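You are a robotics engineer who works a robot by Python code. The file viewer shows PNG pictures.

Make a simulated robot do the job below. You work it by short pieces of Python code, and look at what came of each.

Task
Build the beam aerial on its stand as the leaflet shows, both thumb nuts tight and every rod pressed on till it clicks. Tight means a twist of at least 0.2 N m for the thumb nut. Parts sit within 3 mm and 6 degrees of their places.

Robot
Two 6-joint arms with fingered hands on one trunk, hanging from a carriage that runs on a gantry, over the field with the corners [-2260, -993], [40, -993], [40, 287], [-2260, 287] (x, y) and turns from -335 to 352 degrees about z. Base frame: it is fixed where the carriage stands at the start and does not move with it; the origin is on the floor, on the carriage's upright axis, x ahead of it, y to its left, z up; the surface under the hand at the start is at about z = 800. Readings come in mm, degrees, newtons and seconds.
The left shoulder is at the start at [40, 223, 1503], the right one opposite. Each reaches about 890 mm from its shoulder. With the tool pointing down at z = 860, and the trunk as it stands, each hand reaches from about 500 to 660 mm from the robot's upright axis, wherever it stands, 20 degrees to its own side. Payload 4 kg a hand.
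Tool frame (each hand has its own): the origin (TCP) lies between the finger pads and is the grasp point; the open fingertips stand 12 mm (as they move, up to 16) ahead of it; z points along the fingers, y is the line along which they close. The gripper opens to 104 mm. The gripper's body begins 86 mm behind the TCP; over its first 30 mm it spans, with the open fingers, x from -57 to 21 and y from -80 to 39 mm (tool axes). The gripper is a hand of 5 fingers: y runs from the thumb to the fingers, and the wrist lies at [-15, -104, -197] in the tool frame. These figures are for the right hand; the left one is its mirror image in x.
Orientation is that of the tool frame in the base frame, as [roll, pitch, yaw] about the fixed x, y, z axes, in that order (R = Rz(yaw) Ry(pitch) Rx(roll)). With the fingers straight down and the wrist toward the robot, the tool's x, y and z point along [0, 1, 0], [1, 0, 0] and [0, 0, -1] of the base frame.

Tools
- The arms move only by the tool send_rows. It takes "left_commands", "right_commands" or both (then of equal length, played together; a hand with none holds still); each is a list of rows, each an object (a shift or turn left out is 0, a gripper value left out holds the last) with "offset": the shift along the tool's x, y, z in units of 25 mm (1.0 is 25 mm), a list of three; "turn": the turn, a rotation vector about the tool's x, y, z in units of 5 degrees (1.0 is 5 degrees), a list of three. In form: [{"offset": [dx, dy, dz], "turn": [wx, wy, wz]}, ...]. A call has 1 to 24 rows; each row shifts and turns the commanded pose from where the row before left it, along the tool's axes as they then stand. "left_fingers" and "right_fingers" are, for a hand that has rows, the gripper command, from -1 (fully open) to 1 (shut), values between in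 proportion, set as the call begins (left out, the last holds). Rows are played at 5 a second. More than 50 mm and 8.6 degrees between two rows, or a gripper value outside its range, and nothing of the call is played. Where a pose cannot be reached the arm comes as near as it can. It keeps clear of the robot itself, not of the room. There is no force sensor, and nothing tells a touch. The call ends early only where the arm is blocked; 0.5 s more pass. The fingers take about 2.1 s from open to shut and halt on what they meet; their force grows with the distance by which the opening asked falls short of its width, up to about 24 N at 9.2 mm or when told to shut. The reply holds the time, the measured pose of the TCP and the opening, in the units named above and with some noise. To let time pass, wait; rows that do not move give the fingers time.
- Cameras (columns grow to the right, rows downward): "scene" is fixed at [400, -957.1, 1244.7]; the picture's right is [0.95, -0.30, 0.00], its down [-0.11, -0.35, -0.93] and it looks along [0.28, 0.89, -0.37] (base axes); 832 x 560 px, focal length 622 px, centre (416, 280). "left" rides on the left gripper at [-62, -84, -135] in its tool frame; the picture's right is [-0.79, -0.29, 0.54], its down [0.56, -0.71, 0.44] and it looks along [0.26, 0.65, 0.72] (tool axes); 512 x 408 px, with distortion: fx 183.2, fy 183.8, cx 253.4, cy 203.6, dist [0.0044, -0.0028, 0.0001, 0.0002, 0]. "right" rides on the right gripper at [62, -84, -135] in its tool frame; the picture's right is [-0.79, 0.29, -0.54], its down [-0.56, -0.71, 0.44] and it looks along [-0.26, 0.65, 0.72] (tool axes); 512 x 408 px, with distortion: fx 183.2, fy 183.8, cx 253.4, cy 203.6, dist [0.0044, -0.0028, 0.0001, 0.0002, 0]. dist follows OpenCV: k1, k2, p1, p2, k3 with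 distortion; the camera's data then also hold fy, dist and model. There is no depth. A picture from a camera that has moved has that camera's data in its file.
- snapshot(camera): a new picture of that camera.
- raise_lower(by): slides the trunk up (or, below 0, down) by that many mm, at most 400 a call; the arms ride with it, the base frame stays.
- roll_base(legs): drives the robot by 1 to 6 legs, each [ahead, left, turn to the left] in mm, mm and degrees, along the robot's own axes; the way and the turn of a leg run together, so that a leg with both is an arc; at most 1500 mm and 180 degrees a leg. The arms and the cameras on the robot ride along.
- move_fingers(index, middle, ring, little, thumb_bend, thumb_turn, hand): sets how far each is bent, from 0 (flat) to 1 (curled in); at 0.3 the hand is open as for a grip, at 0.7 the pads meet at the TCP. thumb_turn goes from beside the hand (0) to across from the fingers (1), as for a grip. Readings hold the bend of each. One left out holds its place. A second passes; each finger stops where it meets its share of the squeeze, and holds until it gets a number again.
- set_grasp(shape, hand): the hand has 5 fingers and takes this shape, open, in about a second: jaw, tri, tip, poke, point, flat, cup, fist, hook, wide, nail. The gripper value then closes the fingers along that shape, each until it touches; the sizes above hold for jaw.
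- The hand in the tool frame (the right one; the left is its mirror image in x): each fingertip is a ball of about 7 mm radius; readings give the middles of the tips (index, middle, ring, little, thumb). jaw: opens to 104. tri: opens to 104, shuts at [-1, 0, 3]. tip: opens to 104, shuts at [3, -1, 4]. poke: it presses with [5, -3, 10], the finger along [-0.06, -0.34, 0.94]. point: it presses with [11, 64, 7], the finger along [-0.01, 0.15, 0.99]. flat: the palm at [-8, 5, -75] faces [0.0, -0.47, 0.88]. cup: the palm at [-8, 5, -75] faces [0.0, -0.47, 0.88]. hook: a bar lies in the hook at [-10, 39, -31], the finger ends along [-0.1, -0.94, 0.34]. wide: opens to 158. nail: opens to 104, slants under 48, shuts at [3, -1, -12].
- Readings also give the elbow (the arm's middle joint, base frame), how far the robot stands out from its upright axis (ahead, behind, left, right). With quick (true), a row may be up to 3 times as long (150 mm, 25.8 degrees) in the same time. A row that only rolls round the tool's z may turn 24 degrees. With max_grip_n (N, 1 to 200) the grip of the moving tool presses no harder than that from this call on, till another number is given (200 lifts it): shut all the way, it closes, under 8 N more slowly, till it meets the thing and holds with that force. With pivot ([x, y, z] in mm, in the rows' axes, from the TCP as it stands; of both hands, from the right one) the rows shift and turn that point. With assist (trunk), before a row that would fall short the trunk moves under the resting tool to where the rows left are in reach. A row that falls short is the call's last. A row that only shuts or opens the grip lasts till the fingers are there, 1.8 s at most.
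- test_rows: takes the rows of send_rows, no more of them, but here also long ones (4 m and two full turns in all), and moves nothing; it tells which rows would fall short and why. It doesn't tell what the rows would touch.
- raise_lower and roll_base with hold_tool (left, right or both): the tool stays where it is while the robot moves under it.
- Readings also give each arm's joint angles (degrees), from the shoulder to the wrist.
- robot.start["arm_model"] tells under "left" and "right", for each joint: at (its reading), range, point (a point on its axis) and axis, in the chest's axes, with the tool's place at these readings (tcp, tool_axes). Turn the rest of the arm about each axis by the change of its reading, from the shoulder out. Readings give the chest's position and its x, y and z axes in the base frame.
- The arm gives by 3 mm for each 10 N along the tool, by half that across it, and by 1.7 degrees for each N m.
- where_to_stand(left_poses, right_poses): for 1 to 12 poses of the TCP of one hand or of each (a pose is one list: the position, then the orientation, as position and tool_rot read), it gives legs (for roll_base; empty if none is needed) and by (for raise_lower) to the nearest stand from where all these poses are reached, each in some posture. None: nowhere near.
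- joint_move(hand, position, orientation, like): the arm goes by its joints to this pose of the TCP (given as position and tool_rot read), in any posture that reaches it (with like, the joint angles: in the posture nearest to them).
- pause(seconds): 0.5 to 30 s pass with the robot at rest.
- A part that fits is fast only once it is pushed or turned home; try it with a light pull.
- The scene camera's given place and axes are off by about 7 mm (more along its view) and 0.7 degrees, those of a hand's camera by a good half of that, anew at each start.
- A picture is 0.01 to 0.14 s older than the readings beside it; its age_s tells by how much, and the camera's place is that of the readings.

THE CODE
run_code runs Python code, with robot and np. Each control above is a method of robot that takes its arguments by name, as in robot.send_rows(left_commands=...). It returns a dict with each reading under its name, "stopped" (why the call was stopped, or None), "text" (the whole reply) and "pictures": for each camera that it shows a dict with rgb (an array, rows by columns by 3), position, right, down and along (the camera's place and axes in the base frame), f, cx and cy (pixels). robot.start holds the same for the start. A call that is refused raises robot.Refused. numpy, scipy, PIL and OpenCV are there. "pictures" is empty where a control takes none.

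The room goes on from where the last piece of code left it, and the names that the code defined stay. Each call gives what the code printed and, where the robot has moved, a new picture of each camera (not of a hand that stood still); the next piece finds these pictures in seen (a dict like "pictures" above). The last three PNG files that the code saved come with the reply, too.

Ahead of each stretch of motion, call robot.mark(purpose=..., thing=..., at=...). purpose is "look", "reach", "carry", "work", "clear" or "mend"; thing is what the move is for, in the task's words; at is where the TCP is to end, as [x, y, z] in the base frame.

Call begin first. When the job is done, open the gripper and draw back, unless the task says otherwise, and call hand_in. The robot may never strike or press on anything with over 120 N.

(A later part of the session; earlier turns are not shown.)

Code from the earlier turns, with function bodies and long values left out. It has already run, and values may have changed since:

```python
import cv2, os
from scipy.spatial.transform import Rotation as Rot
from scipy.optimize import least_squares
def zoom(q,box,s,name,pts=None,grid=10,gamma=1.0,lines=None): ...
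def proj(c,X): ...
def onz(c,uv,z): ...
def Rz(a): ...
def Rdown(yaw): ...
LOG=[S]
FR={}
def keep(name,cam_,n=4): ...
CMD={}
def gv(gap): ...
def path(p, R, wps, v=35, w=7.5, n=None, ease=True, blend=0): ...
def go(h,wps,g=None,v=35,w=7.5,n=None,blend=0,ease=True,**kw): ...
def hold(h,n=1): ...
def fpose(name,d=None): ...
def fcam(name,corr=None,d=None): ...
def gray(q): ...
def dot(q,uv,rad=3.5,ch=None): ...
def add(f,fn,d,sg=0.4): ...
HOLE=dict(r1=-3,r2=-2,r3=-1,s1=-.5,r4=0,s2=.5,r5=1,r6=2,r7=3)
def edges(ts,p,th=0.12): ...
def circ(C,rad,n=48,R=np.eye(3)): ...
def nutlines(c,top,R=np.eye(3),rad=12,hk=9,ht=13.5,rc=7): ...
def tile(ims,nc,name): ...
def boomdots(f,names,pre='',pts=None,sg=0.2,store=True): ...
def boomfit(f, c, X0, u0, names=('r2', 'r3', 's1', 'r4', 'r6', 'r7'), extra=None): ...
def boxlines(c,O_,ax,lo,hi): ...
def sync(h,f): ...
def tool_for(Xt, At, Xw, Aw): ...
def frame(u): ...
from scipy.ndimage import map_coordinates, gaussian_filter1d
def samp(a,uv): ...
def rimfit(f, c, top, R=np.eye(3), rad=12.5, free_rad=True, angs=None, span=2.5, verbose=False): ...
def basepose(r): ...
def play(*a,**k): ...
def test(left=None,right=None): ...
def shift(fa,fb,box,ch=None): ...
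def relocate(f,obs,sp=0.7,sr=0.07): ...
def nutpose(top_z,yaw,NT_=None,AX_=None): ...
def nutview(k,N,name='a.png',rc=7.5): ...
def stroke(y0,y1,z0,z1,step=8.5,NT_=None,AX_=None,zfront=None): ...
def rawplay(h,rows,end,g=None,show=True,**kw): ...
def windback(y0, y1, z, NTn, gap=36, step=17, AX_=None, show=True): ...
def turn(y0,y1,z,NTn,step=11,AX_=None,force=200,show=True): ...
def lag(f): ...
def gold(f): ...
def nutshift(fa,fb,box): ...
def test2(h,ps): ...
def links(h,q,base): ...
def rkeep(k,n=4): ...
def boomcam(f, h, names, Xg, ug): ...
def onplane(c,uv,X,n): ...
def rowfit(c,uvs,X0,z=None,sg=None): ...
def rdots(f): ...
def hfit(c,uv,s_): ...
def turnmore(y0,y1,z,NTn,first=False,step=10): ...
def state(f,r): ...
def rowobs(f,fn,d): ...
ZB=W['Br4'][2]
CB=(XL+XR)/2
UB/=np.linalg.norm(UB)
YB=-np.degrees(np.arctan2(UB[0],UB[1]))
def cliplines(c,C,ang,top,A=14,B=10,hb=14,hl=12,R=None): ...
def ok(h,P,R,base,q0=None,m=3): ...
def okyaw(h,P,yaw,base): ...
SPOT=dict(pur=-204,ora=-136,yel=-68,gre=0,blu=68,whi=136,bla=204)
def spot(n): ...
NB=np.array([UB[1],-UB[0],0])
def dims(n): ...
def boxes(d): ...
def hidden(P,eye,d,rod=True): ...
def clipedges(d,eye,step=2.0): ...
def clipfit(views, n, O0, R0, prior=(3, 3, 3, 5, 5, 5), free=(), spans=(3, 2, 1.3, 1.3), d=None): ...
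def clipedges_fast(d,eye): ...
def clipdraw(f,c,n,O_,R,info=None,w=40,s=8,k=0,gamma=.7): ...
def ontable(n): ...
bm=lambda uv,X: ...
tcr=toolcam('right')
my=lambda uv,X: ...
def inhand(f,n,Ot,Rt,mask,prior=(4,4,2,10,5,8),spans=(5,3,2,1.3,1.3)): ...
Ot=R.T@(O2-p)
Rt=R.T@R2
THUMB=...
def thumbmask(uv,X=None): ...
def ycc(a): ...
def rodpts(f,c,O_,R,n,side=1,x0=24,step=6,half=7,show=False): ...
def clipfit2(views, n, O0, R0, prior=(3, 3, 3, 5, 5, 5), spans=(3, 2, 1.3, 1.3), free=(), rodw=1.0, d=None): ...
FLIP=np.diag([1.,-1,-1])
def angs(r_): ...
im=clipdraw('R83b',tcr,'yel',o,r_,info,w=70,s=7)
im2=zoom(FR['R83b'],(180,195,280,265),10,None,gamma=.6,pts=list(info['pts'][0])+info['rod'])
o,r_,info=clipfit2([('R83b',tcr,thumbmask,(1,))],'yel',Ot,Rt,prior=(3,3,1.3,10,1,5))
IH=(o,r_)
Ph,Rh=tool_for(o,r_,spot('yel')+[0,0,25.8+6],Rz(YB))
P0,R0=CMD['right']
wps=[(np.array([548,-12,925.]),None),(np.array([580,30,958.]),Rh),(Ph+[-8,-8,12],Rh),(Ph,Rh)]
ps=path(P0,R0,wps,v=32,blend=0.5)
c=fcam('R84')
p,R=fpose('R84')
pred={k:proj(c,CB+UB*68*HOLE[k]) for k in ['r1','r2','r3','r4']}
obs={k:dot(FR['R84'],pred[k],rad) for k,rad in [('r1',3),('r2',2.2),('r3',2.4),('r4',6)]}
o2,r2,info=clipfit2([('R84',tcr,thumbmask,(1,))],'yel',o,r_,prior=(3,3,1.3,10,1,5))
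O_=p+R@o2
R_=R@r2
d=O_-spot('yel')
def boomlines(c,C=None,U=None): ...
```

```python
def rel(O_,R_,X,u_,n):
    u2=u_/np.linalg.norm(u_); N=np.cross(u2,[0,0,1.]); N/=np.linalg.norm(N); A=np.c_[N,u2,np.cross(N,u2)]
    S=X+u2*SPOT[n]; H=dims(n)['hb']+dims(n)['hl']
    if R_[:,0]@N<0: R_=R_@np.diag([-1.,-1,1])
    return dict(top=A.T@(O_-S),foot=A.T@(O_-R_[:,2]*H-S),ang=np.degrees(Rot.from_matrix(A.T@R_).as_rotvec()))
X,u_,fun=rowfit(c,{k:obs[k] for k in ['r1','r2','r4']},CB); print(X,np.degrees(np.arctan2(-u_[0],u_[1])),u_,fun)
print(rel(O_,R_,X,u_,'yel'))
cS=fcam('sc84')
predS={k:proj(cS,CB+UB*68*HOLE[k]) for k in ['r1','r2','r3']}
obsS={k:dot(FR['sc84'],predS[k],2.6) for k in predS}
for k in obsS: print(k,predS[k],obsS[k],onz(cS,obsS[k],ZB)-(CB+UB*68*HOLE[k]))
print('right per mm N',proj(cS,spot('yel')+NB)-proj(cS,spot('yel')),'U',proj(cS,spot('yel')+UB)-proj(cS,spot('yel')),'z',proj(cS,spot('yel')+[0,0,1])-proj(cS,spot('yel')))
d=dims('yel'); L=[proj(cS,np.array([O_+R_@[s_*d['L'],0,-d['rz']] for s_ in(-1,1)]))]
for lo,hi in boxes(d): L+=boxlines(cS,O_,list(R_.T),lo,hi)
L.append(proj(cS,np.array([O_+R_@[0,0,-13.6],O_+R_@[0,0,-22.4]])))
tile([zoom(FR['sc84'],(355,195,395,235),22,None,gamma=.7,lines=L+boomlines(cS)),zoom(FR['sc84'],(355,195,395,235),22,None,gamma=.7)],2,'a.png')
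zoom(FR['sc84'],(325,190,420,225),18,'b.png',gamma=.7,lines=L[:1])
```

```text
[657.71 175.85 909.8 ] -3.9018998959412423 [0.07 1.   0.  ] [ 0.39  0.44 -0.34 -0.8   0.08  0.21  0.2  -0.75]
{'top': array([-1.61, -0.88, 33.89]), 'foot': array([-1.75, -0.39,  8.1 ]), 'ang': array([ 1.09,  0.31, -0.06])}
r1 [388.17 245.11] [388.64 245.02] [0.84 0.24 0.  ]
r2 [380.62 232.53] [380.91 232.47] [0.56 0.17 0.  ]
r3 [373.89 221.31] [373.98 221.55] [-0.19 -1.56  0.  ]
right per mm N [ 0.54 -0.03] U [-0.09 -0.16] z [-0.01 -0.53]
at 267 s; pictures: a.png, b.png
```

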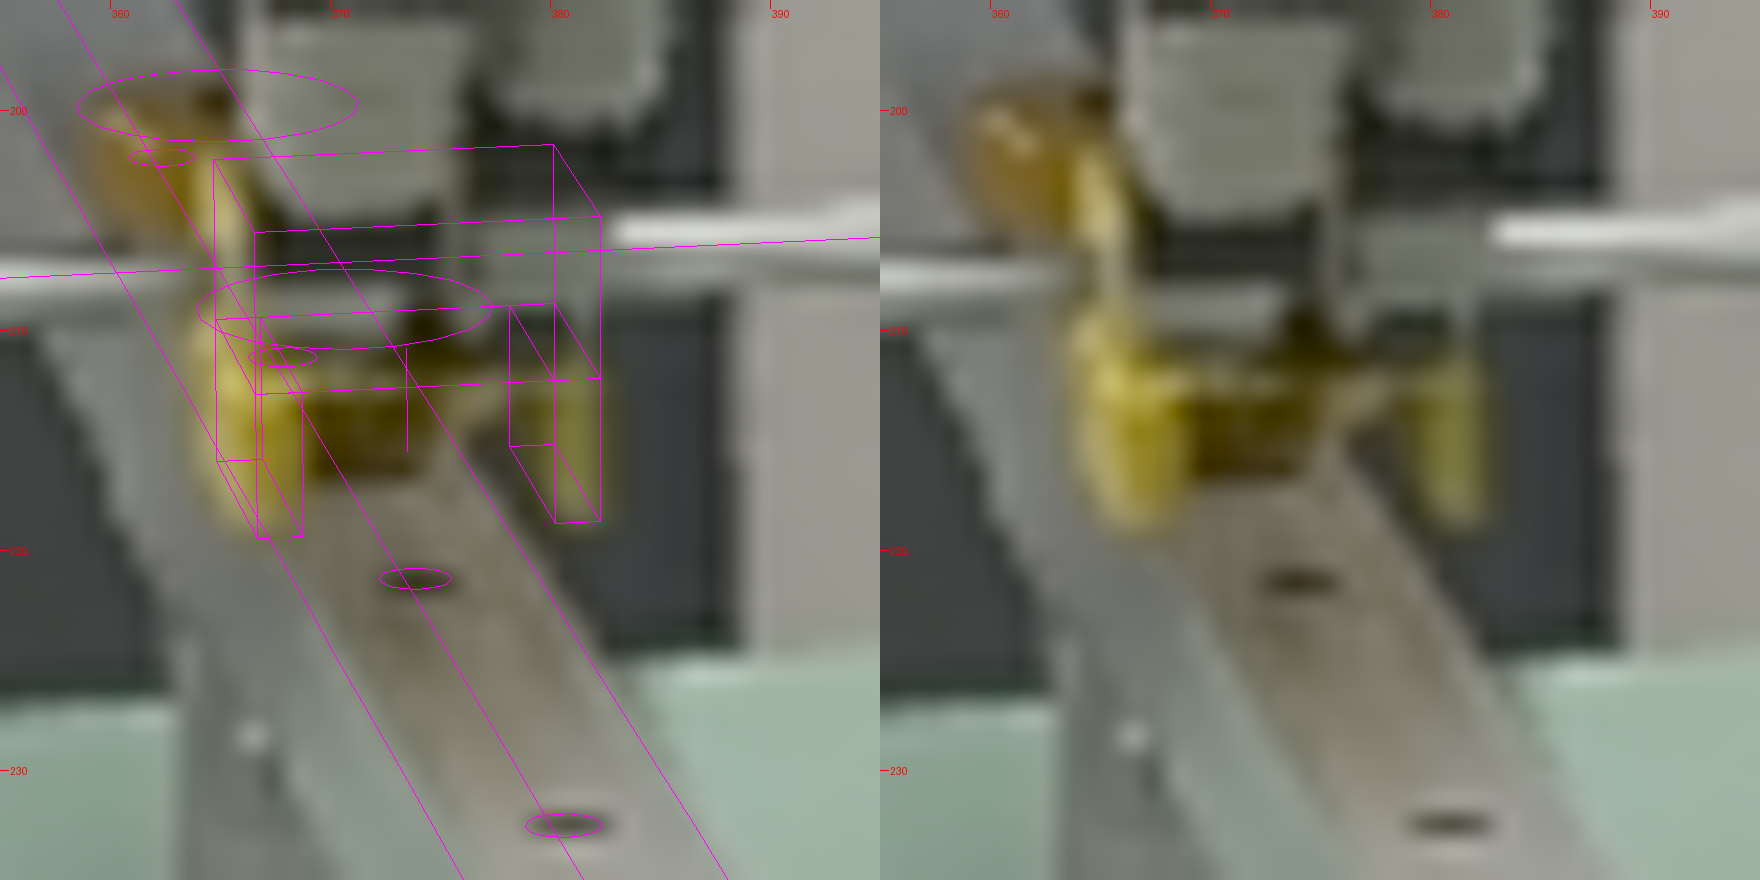

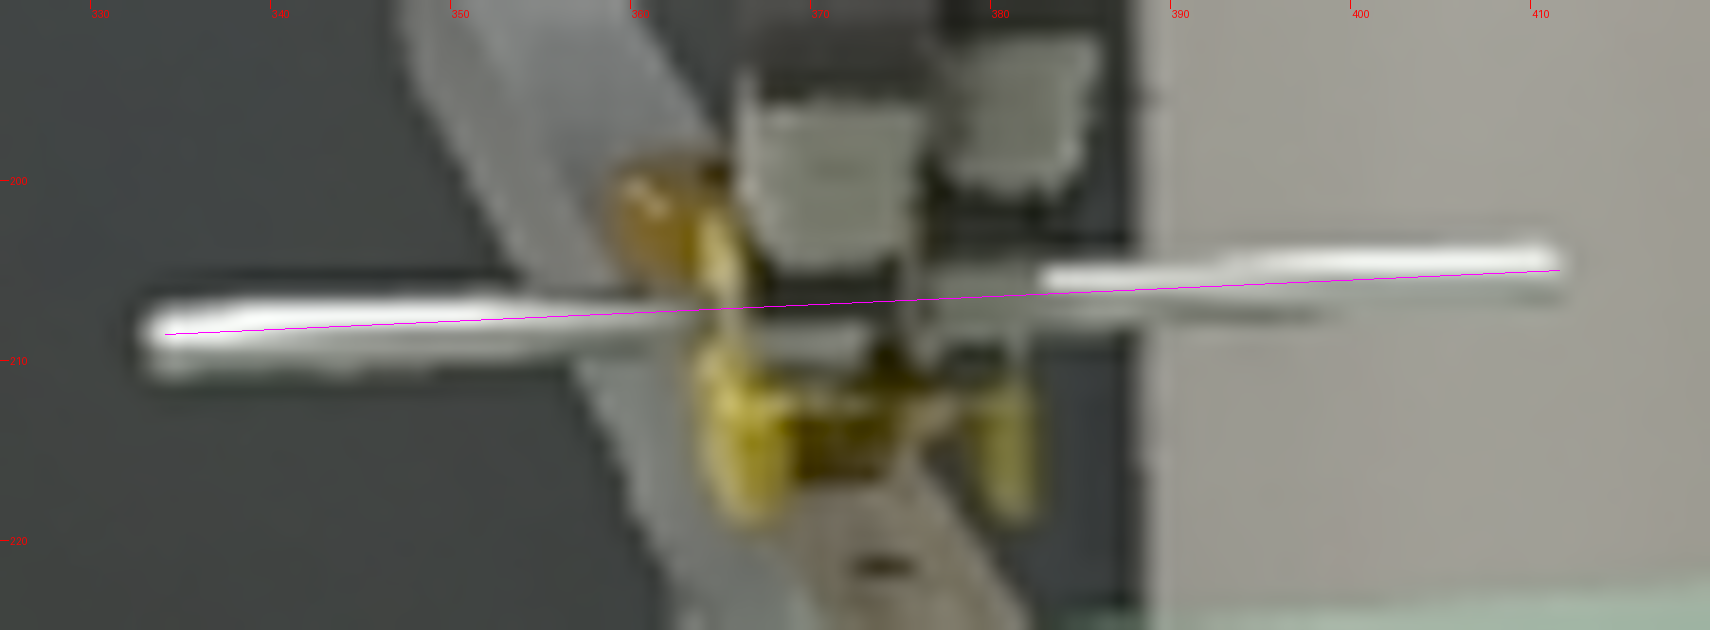

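```python
def align(f,n,holes,IH_,mask=thumbmask,prior=(3,3,1.3,10,1,5),X0=None,u0=None,quiet=False):
    c=fcam(f); p,R=fpose(f); X0=BX if X0 is None else X0; u0=BU if u0 is None else u0
    obs={}
    for k in holes:
        P=X0+u0*68*HOLE[k]; uv=proj(c,P); rad=max(2.3,1.55*np.linalg.norm(proj(c,P+3*NB)-uv))
        obs[k]=dot(FR[f],uv,rad)
    X,u_,fun=rowfit(c,obs,X0)
    o2,r2,info=clipfit2([(f,tcr,mask,(1,))],n,IH_[0],IH_[1],prior=prior)
    O_=p+R@o2; R_=R@r2; q=rel(O_,R_,X,u_,n)
    if not quiet:
        print(f,'pose-cmd',p-CMD['right'][0],'boom',X,round(np.degrees(np.arctan2(-u_[0],u_[1])),2),'res',np.abs(fun).max().round(2))
        print('  in hand',o2,angs(r2),'rms',round(info['rms'],2),info['n'],'\n  ',q)
    return dict(q,X=X,u=u_,o=o2,r=r2,O=O_,R=R_,info=info,obs=obs)
BX,BU=X.copy(),u_.copy()
P0,R0=CMD['right']
r=go('right',[(P0+1.9*NB+0.5*UB+[0,0,-6.3],None)],n=3)
keep('R85','right',10); keep('sc85','scene',10)
A=align('R85','yel',['r1','r2','r4'],IH)
tile([zoom(FR['R85'],(210,220,280,290),12,None,gamma=.6),zoom(FR['sc85'],(355,195,395,235),21,None,gamma=.7)],2,'a.png')
```

```text
t=267.7 stopped=None base=[27.7, 247.6, 20.8] chest=[29.0, 250.9, 1449.6]
 right: p=[653.7, 105.9, 936.9] rot=[179.2, 0.3, -5.0] gap=16.5 q=[35.0, -2.2, 0.0, 44.5, -35.1, -97.7, 118.0]
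   tips=[[7.0, 15.0, 3.9], [-9.5, 15.9, 4.1], [-27.0, -4.9, -66.0], [-42.9, -7.2, -69.9], [-0.6, -15.6, 2.7]] bend=[0.64, 0.63, 1.0, 1.0, 0.63, 1.0]
   read-cmd right [-0.35 -0.79  0.26] [-0.06  0.18  0.  ]
R85 pose-cmd [-0.2  -0.51  0.34] boom [657.33 175.76 908.56] -3.77 res 3.93
  in hand [-0.6  -1.41  1.04] [ 2.    0.22 -1.22] rms 0.33 43 
   {'top': array([ 0.52, -0.31, 27.23]), 'foot': array([0.53, 0.29, 1.44]), 'ang': array([ 1.32, -0.02, -0.02])}
at 268 s; pictures: scene, right, a.png
```

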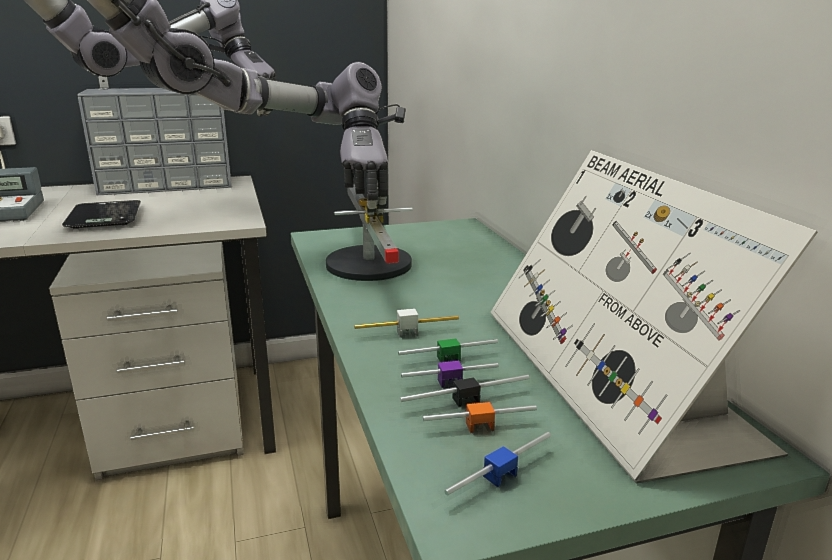

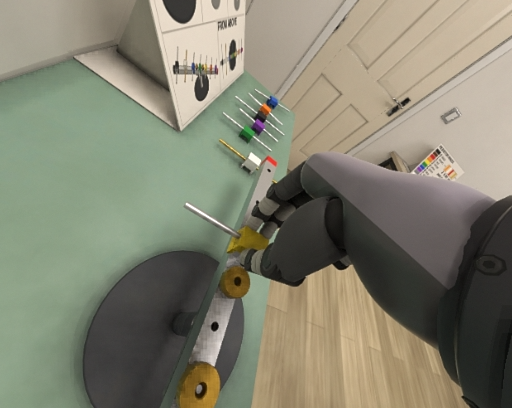

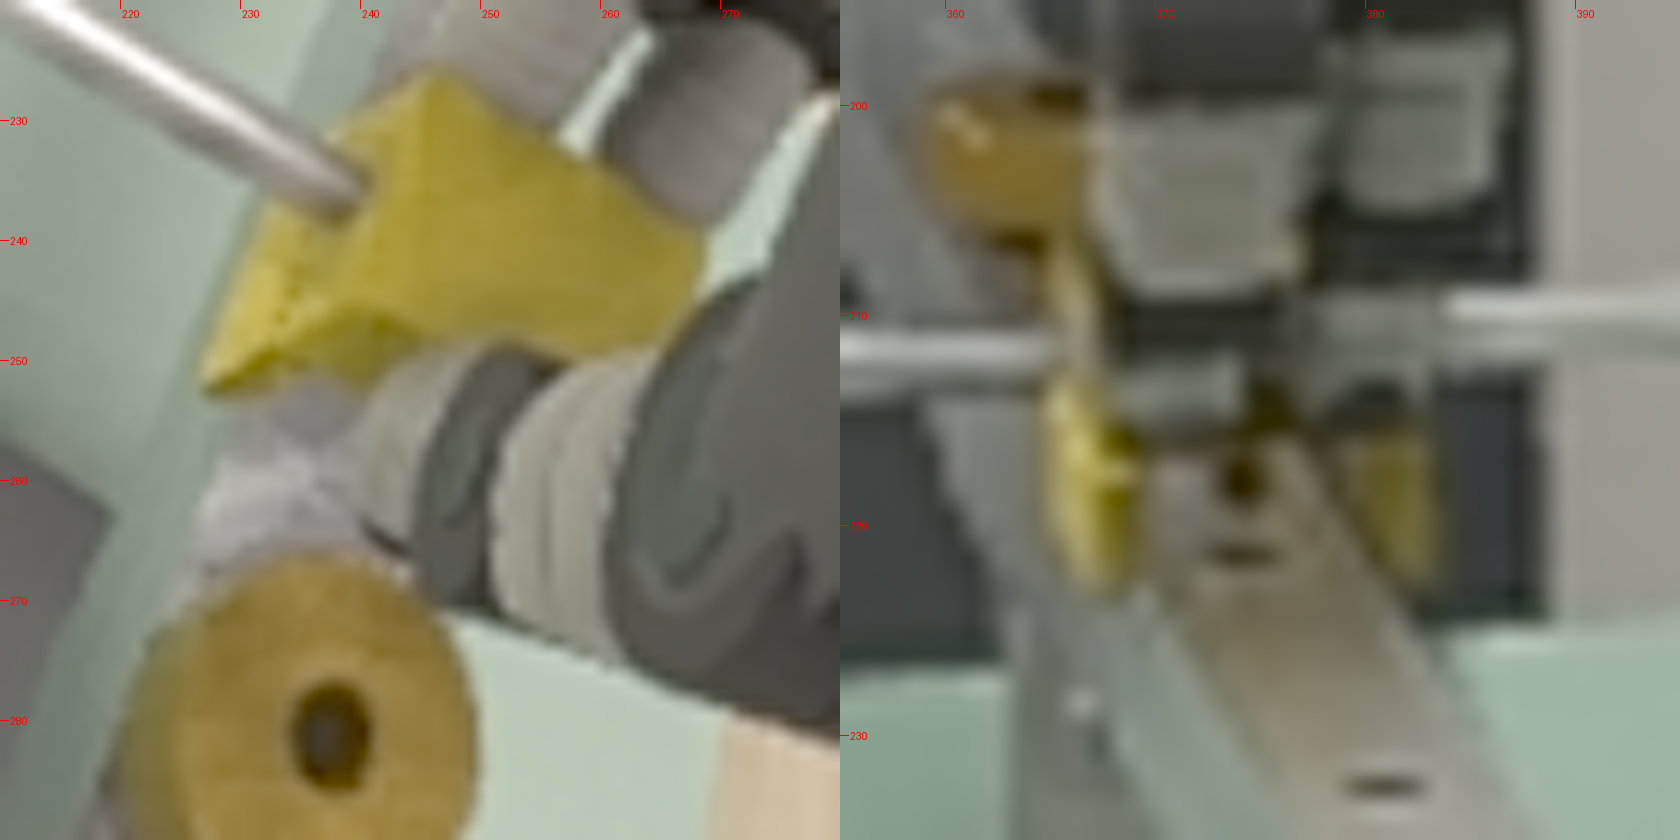

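```python
A=align('R85','yel',['r1','r4'],IH)
P0,R0=CMD['right']
r=go('right',[(P0+[0,0,-7.0],None)],n=4)
keep('R86','right',10); keep('sc86','scene',10)
A=align('R86','yel',['r1','r4'],IH)
tile([zoom(FR['R86'],(210,220,280,290),12,None,gamma=.6),zoom(FR['sc86'],(355,195,395,235),21,None,gamma=.7)],2,'a.png')
```

```text
R85 pose-cmd [-0.2  -0.51  0.34] boom [657.92 175.78 909.96] -3.88 res 0.23
  in hand [-0.6  -1.41  1.04] [ 2.    0.22 -1.22] rms 0.33 43 
   {'top': array([ 0.08, -0.33, 25.94]), 'foot': array([0.09, 0.23, 0.15]), 'ang': array([ 1.23, -0.02,  0.1 ])}
t=268.9 stopped=None base=[27.7, 247.6, 20.8] chest=[29.1, 250.9, 1449.6]
 right: p=[653.8, 105.6, 931.4] rot=[179.2, 0.3, -5.0] gap=16.6 q=[35.4, -2.2, 0.0, 42.7, -34.9, -96.5, 118.8]
   tips=[[7.0, 15.0, 3.9], [-9.5, 15.9, 4.1], [-27.0, -4.9, -66.0], [-42.9, -7.2, -69.9], [-0.6, -15.6, 2.7]] bend=[0.63, 0.63, 1.0, 1.0, 0.63, 1.0]
   read-cmd right [-0.25 -1.09  1.76] [-0.06  0.18  0.  ]
R86 pose-cmd [-0.25 -0.72  1.58] boom [657.22 175.56 910.07] -3.78 res 0.4
  in hand [-1.04 -0.92  1.79] [ 2.1  -0.37 -0.65] rms 0.33 43 
   {'top': array([ 0.15, -0.74, 19.31]), 'foot': array([-0.11, -0.11, -6.48]), 'ang': array([ 1.41,  0.58, -0.56])}
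at 269 s; pictures: scene, right, a.png
```

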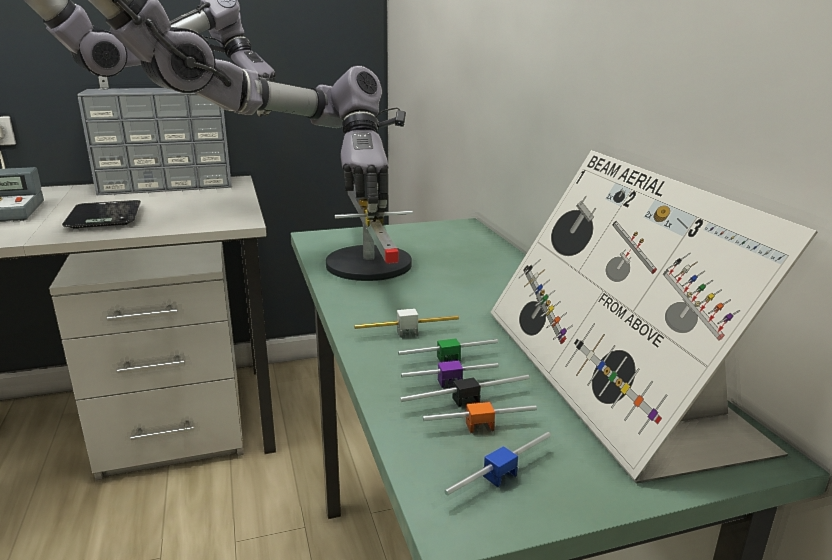

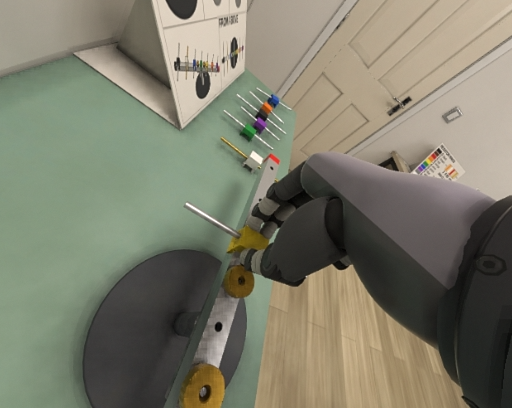

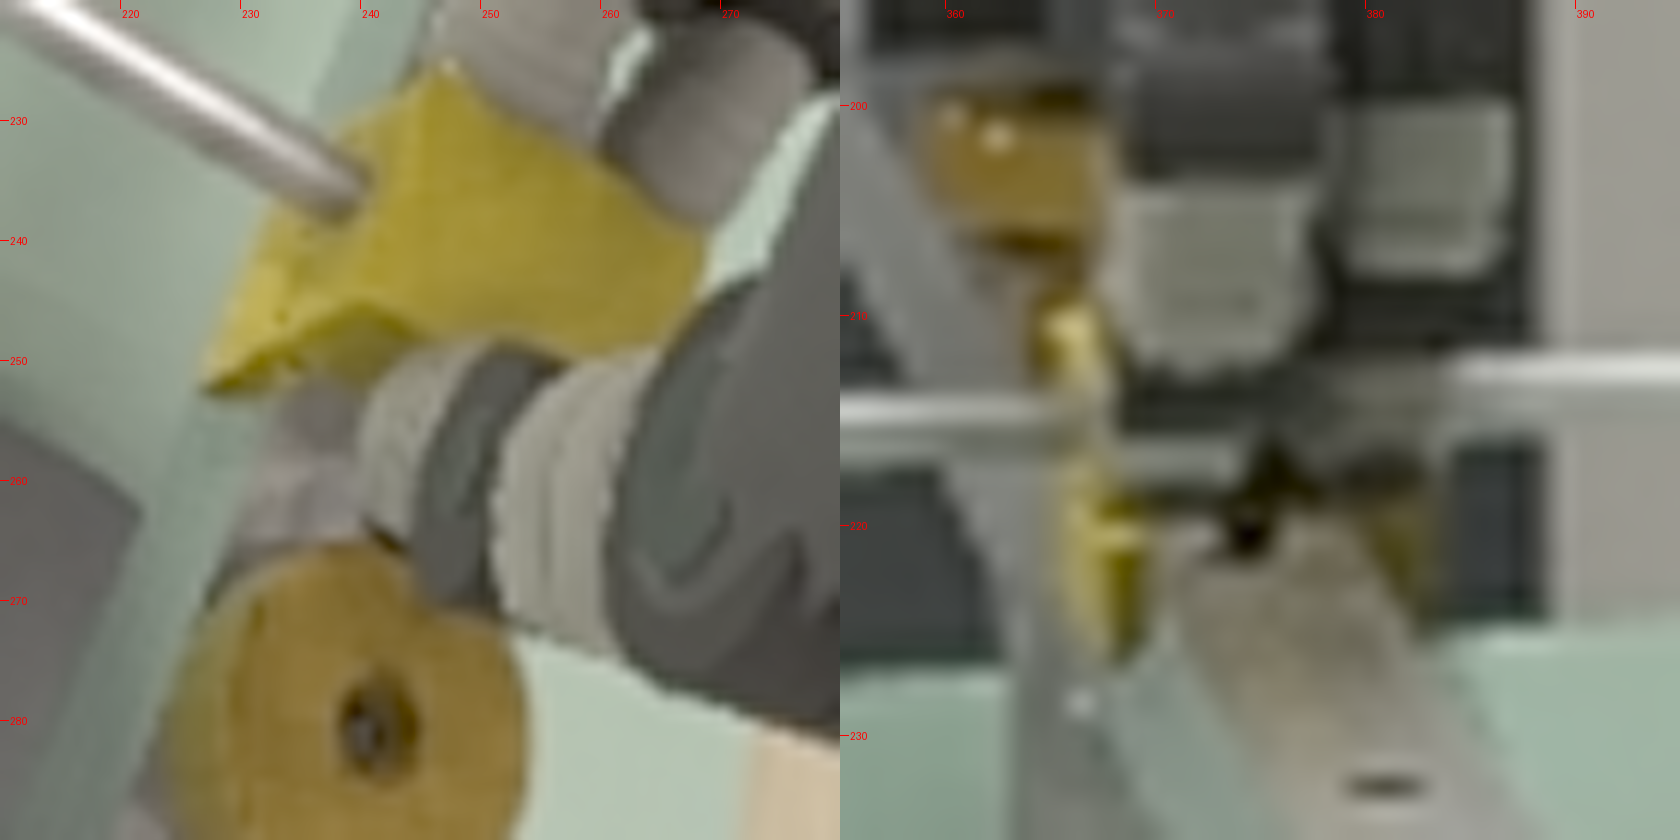

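```python
P0,R0=CMD['right']
robot.mark(purpose='work',thing='yellow rod clip',at=[float(x) for x in spot('yel')+[0,0,24]])
ps=hold('right',1)+path(P0,R0,[(P0+[0,0,1.0],None)],n=1)+path(P0+[0,0,1.0],R0,[(P0+[0,0,13],None)],n=3)
r=play(right=ps,rf=gv(25))
keep('R87','right',10); keep('sc87','scene',10)
tile([zoom(FR['R87'],(200,220,280,300),10,None,gamma=.6),zoom(FR['sc87'],(355,195,395,235),20,None,gamma=.7)],2,'a.png')
```

```text
t=271.0 stopped=None base=[27.7, 247.6, 20.8] chest=[29.1, 250.9, 1449.6]
 right: p=[653.8, 106.1, 943.1] rot=[179.3, 0.2, -5.0] gap=23.4 q=[34.9, -2.2, 0.0, 45.8, -35.2, -98.7, 117.3]
   tips=[[6.9, 19.9, 3.8], [-9.8, 18.7, 3.9], [-25.9, -6.7, -58.9], [-42.5, -8.7, -65.4], [0.0, -21.5, 2.6]] bend=[0.6, 0.61, 0.97, 0.98, 0.61, 1.0]
   read-cmd right [-0.25 -0.59  0.46] [0.03 0.07 0.  ]
at 271 s; pictures: scene, right, a.png
```

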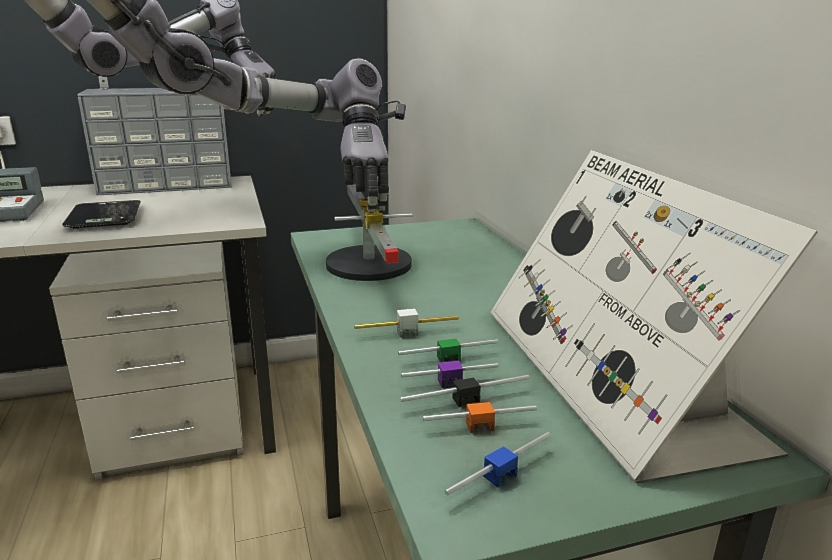

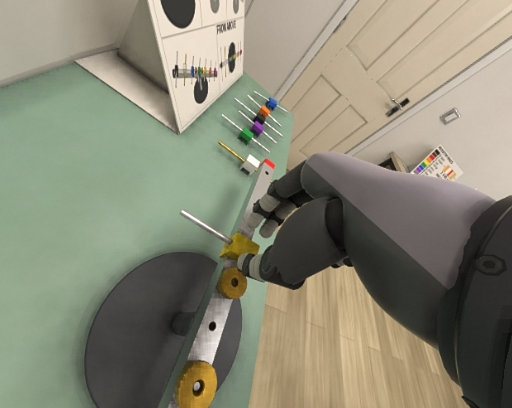

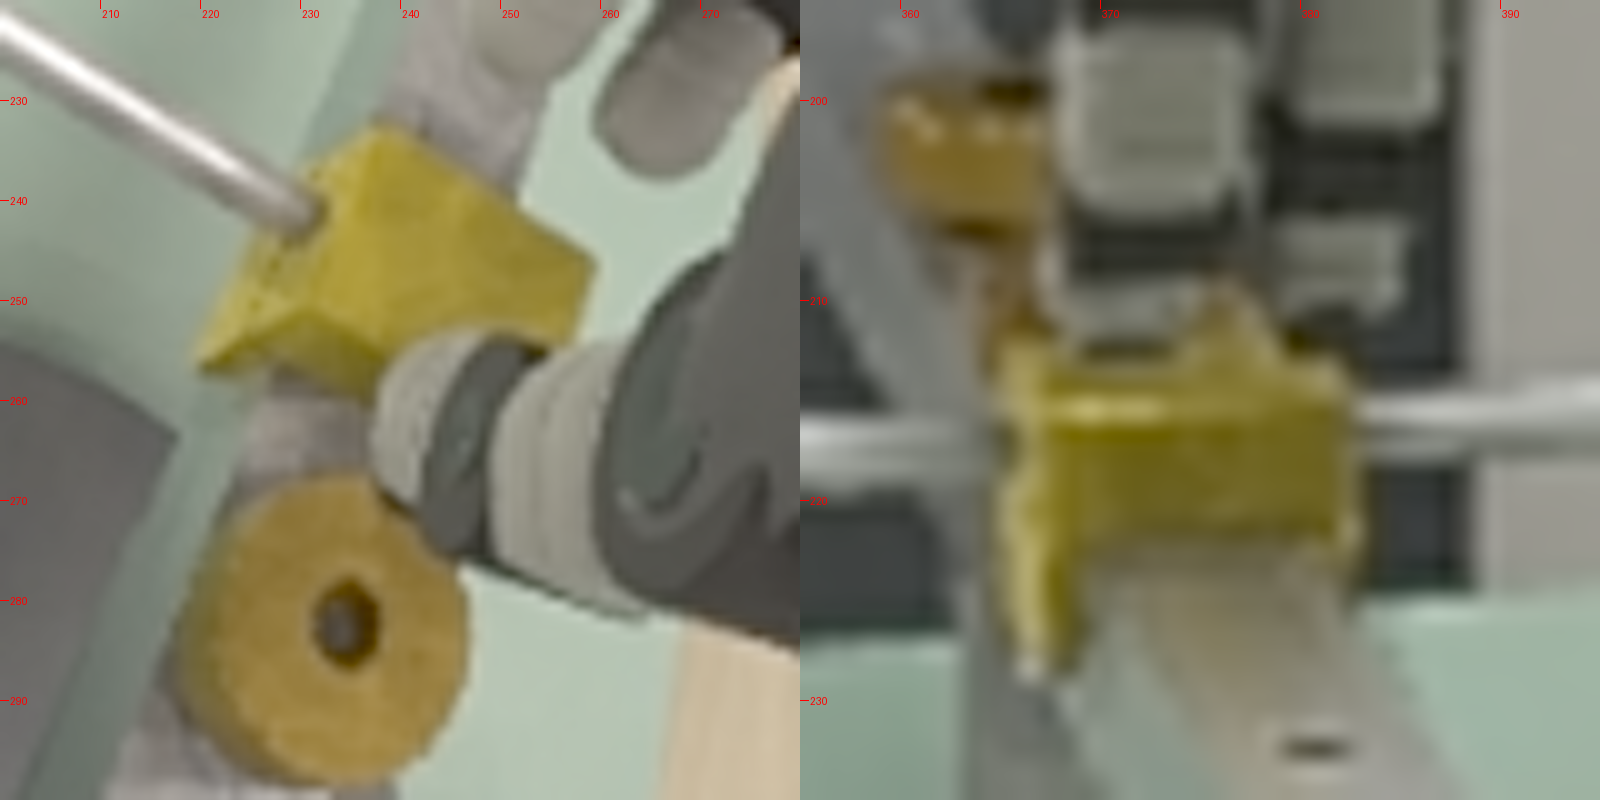

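```python
def boomfit(f,holes,X0=None,u0=None):
    c=fcam(f); X0=BX if X0 is None else X0; u0=BU if u0 is None else u0; obs={}
    for k in holes:
        P=X0+u0*68*HOLE[k]; uv=proj(c,P); rad=max(2.3,1.55*np.linalg.norm(proj(c,P+3*NB)-uv)); obs[k]=dot(FR[f],uv,rad)
    return rowfit(c,obs,X0)
X,u_,fun=boomfit('R87',['r1','r4']); print(X,u_,fun)
def m87(uv,P):
    T=THUMB+np.array([-1.5,4.5],np.float32)
    return np.array([cv2.pointPolygonTest(T,(float(u),float(v)),False)>=0 for u,v in uv])
O0=X+u_*-68+[0,0,16.5]
for pr_ in [(.3,.7,4,3,2,2),(3,3,4,3,2,2)]:
    O_,R_,info=clipfit2([('R87',fcam('R87'),m87,(1,))],'yel',O0,Rz(YB),prior=pr_)
    print(rel(O_,R_,X,u_,'yel'),info['rms'],info['n'])
def rodz(f,n,O_,R_,side,xs=(25,60)):
    # row of the rod's middle in the scene picture: mean of its two silhouette edges, as height in mm
    c=fcam(f); g=gray(FR[f]); d=dims(n); prof=[]; ts=np.arange(-9,9.01,.25)
    for x in np.arange(*xs,1.):
        q=proj(c,O_+R_@[side*x,0,-d['rz']]+ts[:,None]*np.array([0,0,1.])); prof.append(map_coordinates(g,[q[:,1]-.5,q[:,0]-.5],order=1))
    pr=np.mean(prof,0); bg=np.interp(ts,[ts[4],ts[-5]],[pr[:8].mean(),pr[-8:].mean()]); w=np.clip(pr-bg,0,None); w=np.clip(w-.15*w.max(),0,.35*w.max())
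    return O_[2]+(w*ts).sum()/w.sum()-ZB
for f in ['sc84','sc85','sc86','sc87']:
    z={'sc84':33.9,'sc85':26,'sc86':19.5,'sc87':16.5}[f]
    print(f,rodz(f,'yel',spot('yel')+NB*.6+[0,0,z],Rz(YB),-1,(38,64)))
tile([clipdraw('R87',fcam('R87'),'yel',O_,R_,info,w=40,s=10),clipdraw('sc87',fcam('sc87'),'yel',O_,R_,info,w=20,s=20)],2,'a.png')
```

```text
[657.52 175.68 909.77] [0.07 1.   0.  ] [ 0.01 -0.01 -0.    0.    0.02 -0.03]
{'top': array([-0.09,  0.1 , 14.22]), 'foot': array([ -0.55,   0.01, -11.58]), 'ang': array([-0.21,  1.01, -2.1 ])} 0.39731343205491176 50
{'top': array([-0.74, -0.57, 12.99]), 'foot': array([ -0.94,  -0.84, -12.81]), 'ang': array([-0.61,  0.44, -1.72])} 0.37433818216960163 50
sc84 33.37501795889216
sc85 25.73837003641563
sc86 19.40439447903634
sc87 15.369301251322213
at 271 s; pictures: a.png
```

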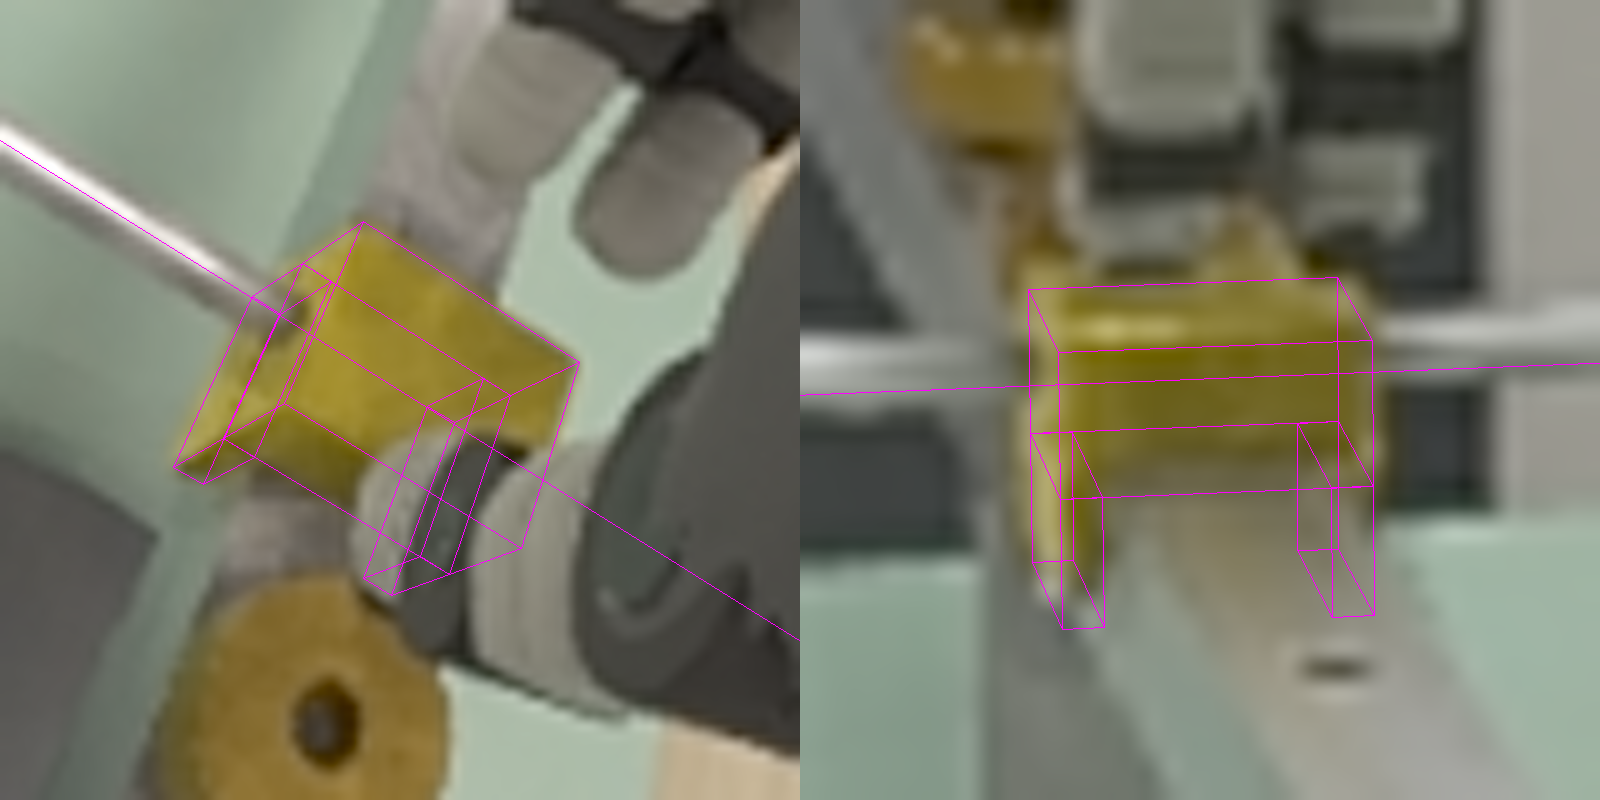

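```python
P0,R0=CMD['right']
Rp=Rdown(-90+YB-1)
Pp=P0+1.0*UB; Pp[2]=934.0
ps=hold('right',2)+path(P0,R0,[(Pp,Rp)],n=4)
r=play(right=ps,rf=1,max_grip_n=20)
def pz(tag,n,side=-1,xs=(38,64),z=15):
    keep('sc'+tag,'scene',10); keep('R'+tag,'right',10); p,R=fpose('R'+tag)
    h=z
    for it in range(2): h=rodz('sc'+tag,n,spot(n)+NB*.6+[0,0,h],Rz(YB),side,xs)
    print(tag,'clip top',round(h,2),'tcp z',round(p[2]-ZB,2),'pose-cmd',p-CMD['right'][0]); return h
pz('88','yel')
tile([zoom(FR['R88'],(200,210,290,300),9,None,gamma=.6),zoom(FR['sc88'],(355,195,395,235),20,None,gamma=.7)],2,'a.png')
```

```text
t=273.3 stopped=None base=[27.6, 247.6, 20.8] chest=[29.1, 250.9, 1449.7]
 right: p=[654.5, 107.7, 936.6] rot=[-179.8, 0.0, -4.9] gap=0.1 q=[34.8, -2.2, 0.0, 45.0, -34.4, -97.4, 118.0]
   tips=[[5.7, 4.9, 3.5], [-9.9, 0.6, 3.5], [-27.2, -4.8, -65.4], [-42.3, -9.7, -68.6], [0.2, -3.2, 2.1]] bend=[0.7, 0.72, 1.0, 1.0, 0.7, 1.0]
   read-cmd right [0.38 0.01 2.6 ] [ 0.2  -0.02 -0.08]
88 clip top 13.83 tcp z 26.15 pose-cmd [0.37 0.32 2.47]
at 289 s; pictures: scene, right, a.png
```

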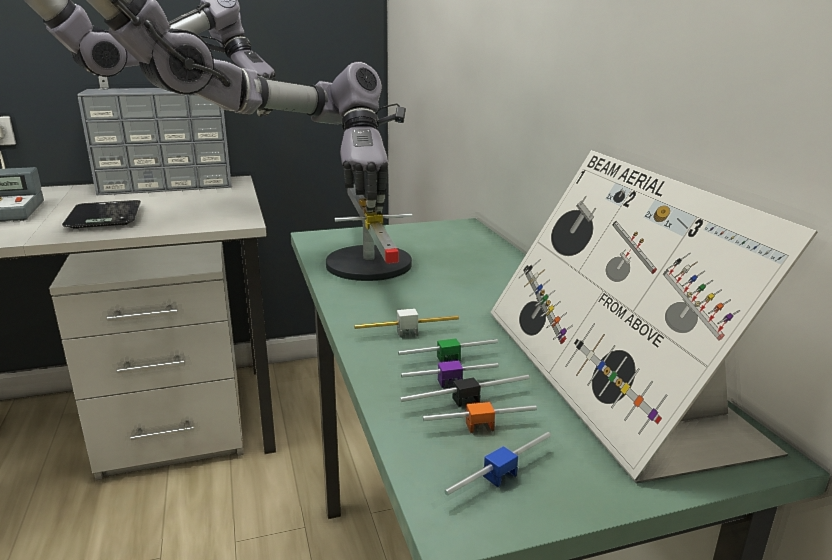

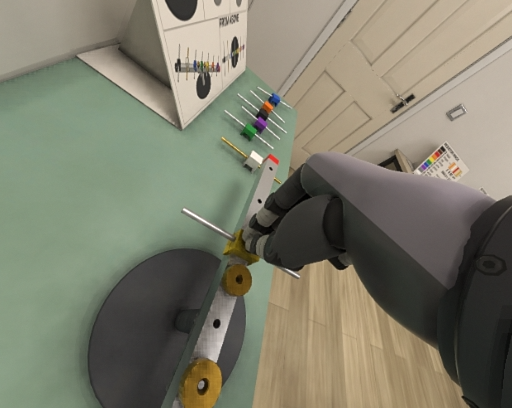

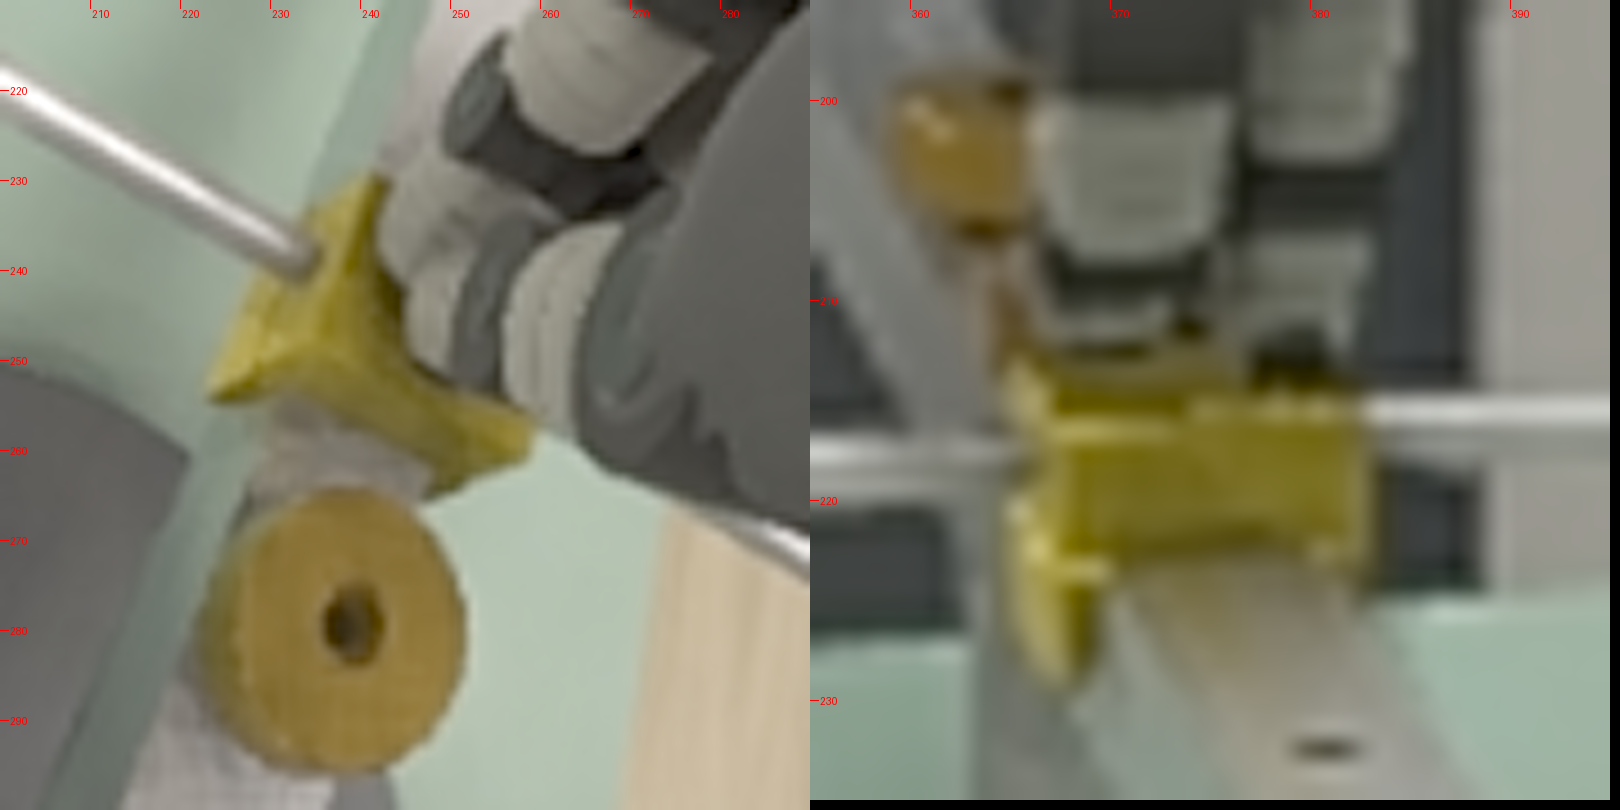

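```python
P0,R0=CMD['right']
r=go('right',[(P0+[0,0,-4.5],None)],n=3)
def pz(tag,n,side=-1,xs=(38,64),z=15,ns=5,nr=3):
    keep('sc'+tag,'scene',ns); keep('R'+tag,'right',nr); p,R=fpose('R'+tag)
    h=z
    for it in range(2): h=rodz('sc'+tag,n,spot(n)+NB*.6+[0,0,h],Rz(YB),side,xs)
    print(tag,'clip top',round(h,2),'tcp z',round(p[2]-ZB,2),'pose-cmd',p-CMD['right'][0]); return h
pz('89','yel')
tile([zoom(FR['R89'],(200,210,290,300),9,None,gamma=.6),zoom(FR['sc89'],(355,195,395,235),20,None,gamma=.7)],2,'a.png')
```

```text
t=292.3 stopped=None base=[27.6, 247.6, 20.8] chest=[29.2, 250.7, 1449.7]
 right: p=[654.3, 107.0, 934.8] rot=[179.9, -0.2, -5.1] gap=0.1 q=[34.7, -2.2, 0.0, 45.0, -34.6, -97.3, 118.3]
   tips=[[6.6, 3.6, 4.7], [-10.1, 0.7, 2.2], [-27.2, -4.8, -65.4], [-43.0, -7.4, -70.1], [-0.6, -3.4, 1.8]] bend=[0.71, 0.72, 1.0, 1.0, 0.7, 1.0]
   read-cmd right [ 0.18 -0.69  5.3 ] [-0.12 -0.19 -0.28]
89 clip top 13.83 tcp z 24.77 pose-cmd [ 0.29 -0.87  5.59]
at 292 s; pictures: scene, a.png
```

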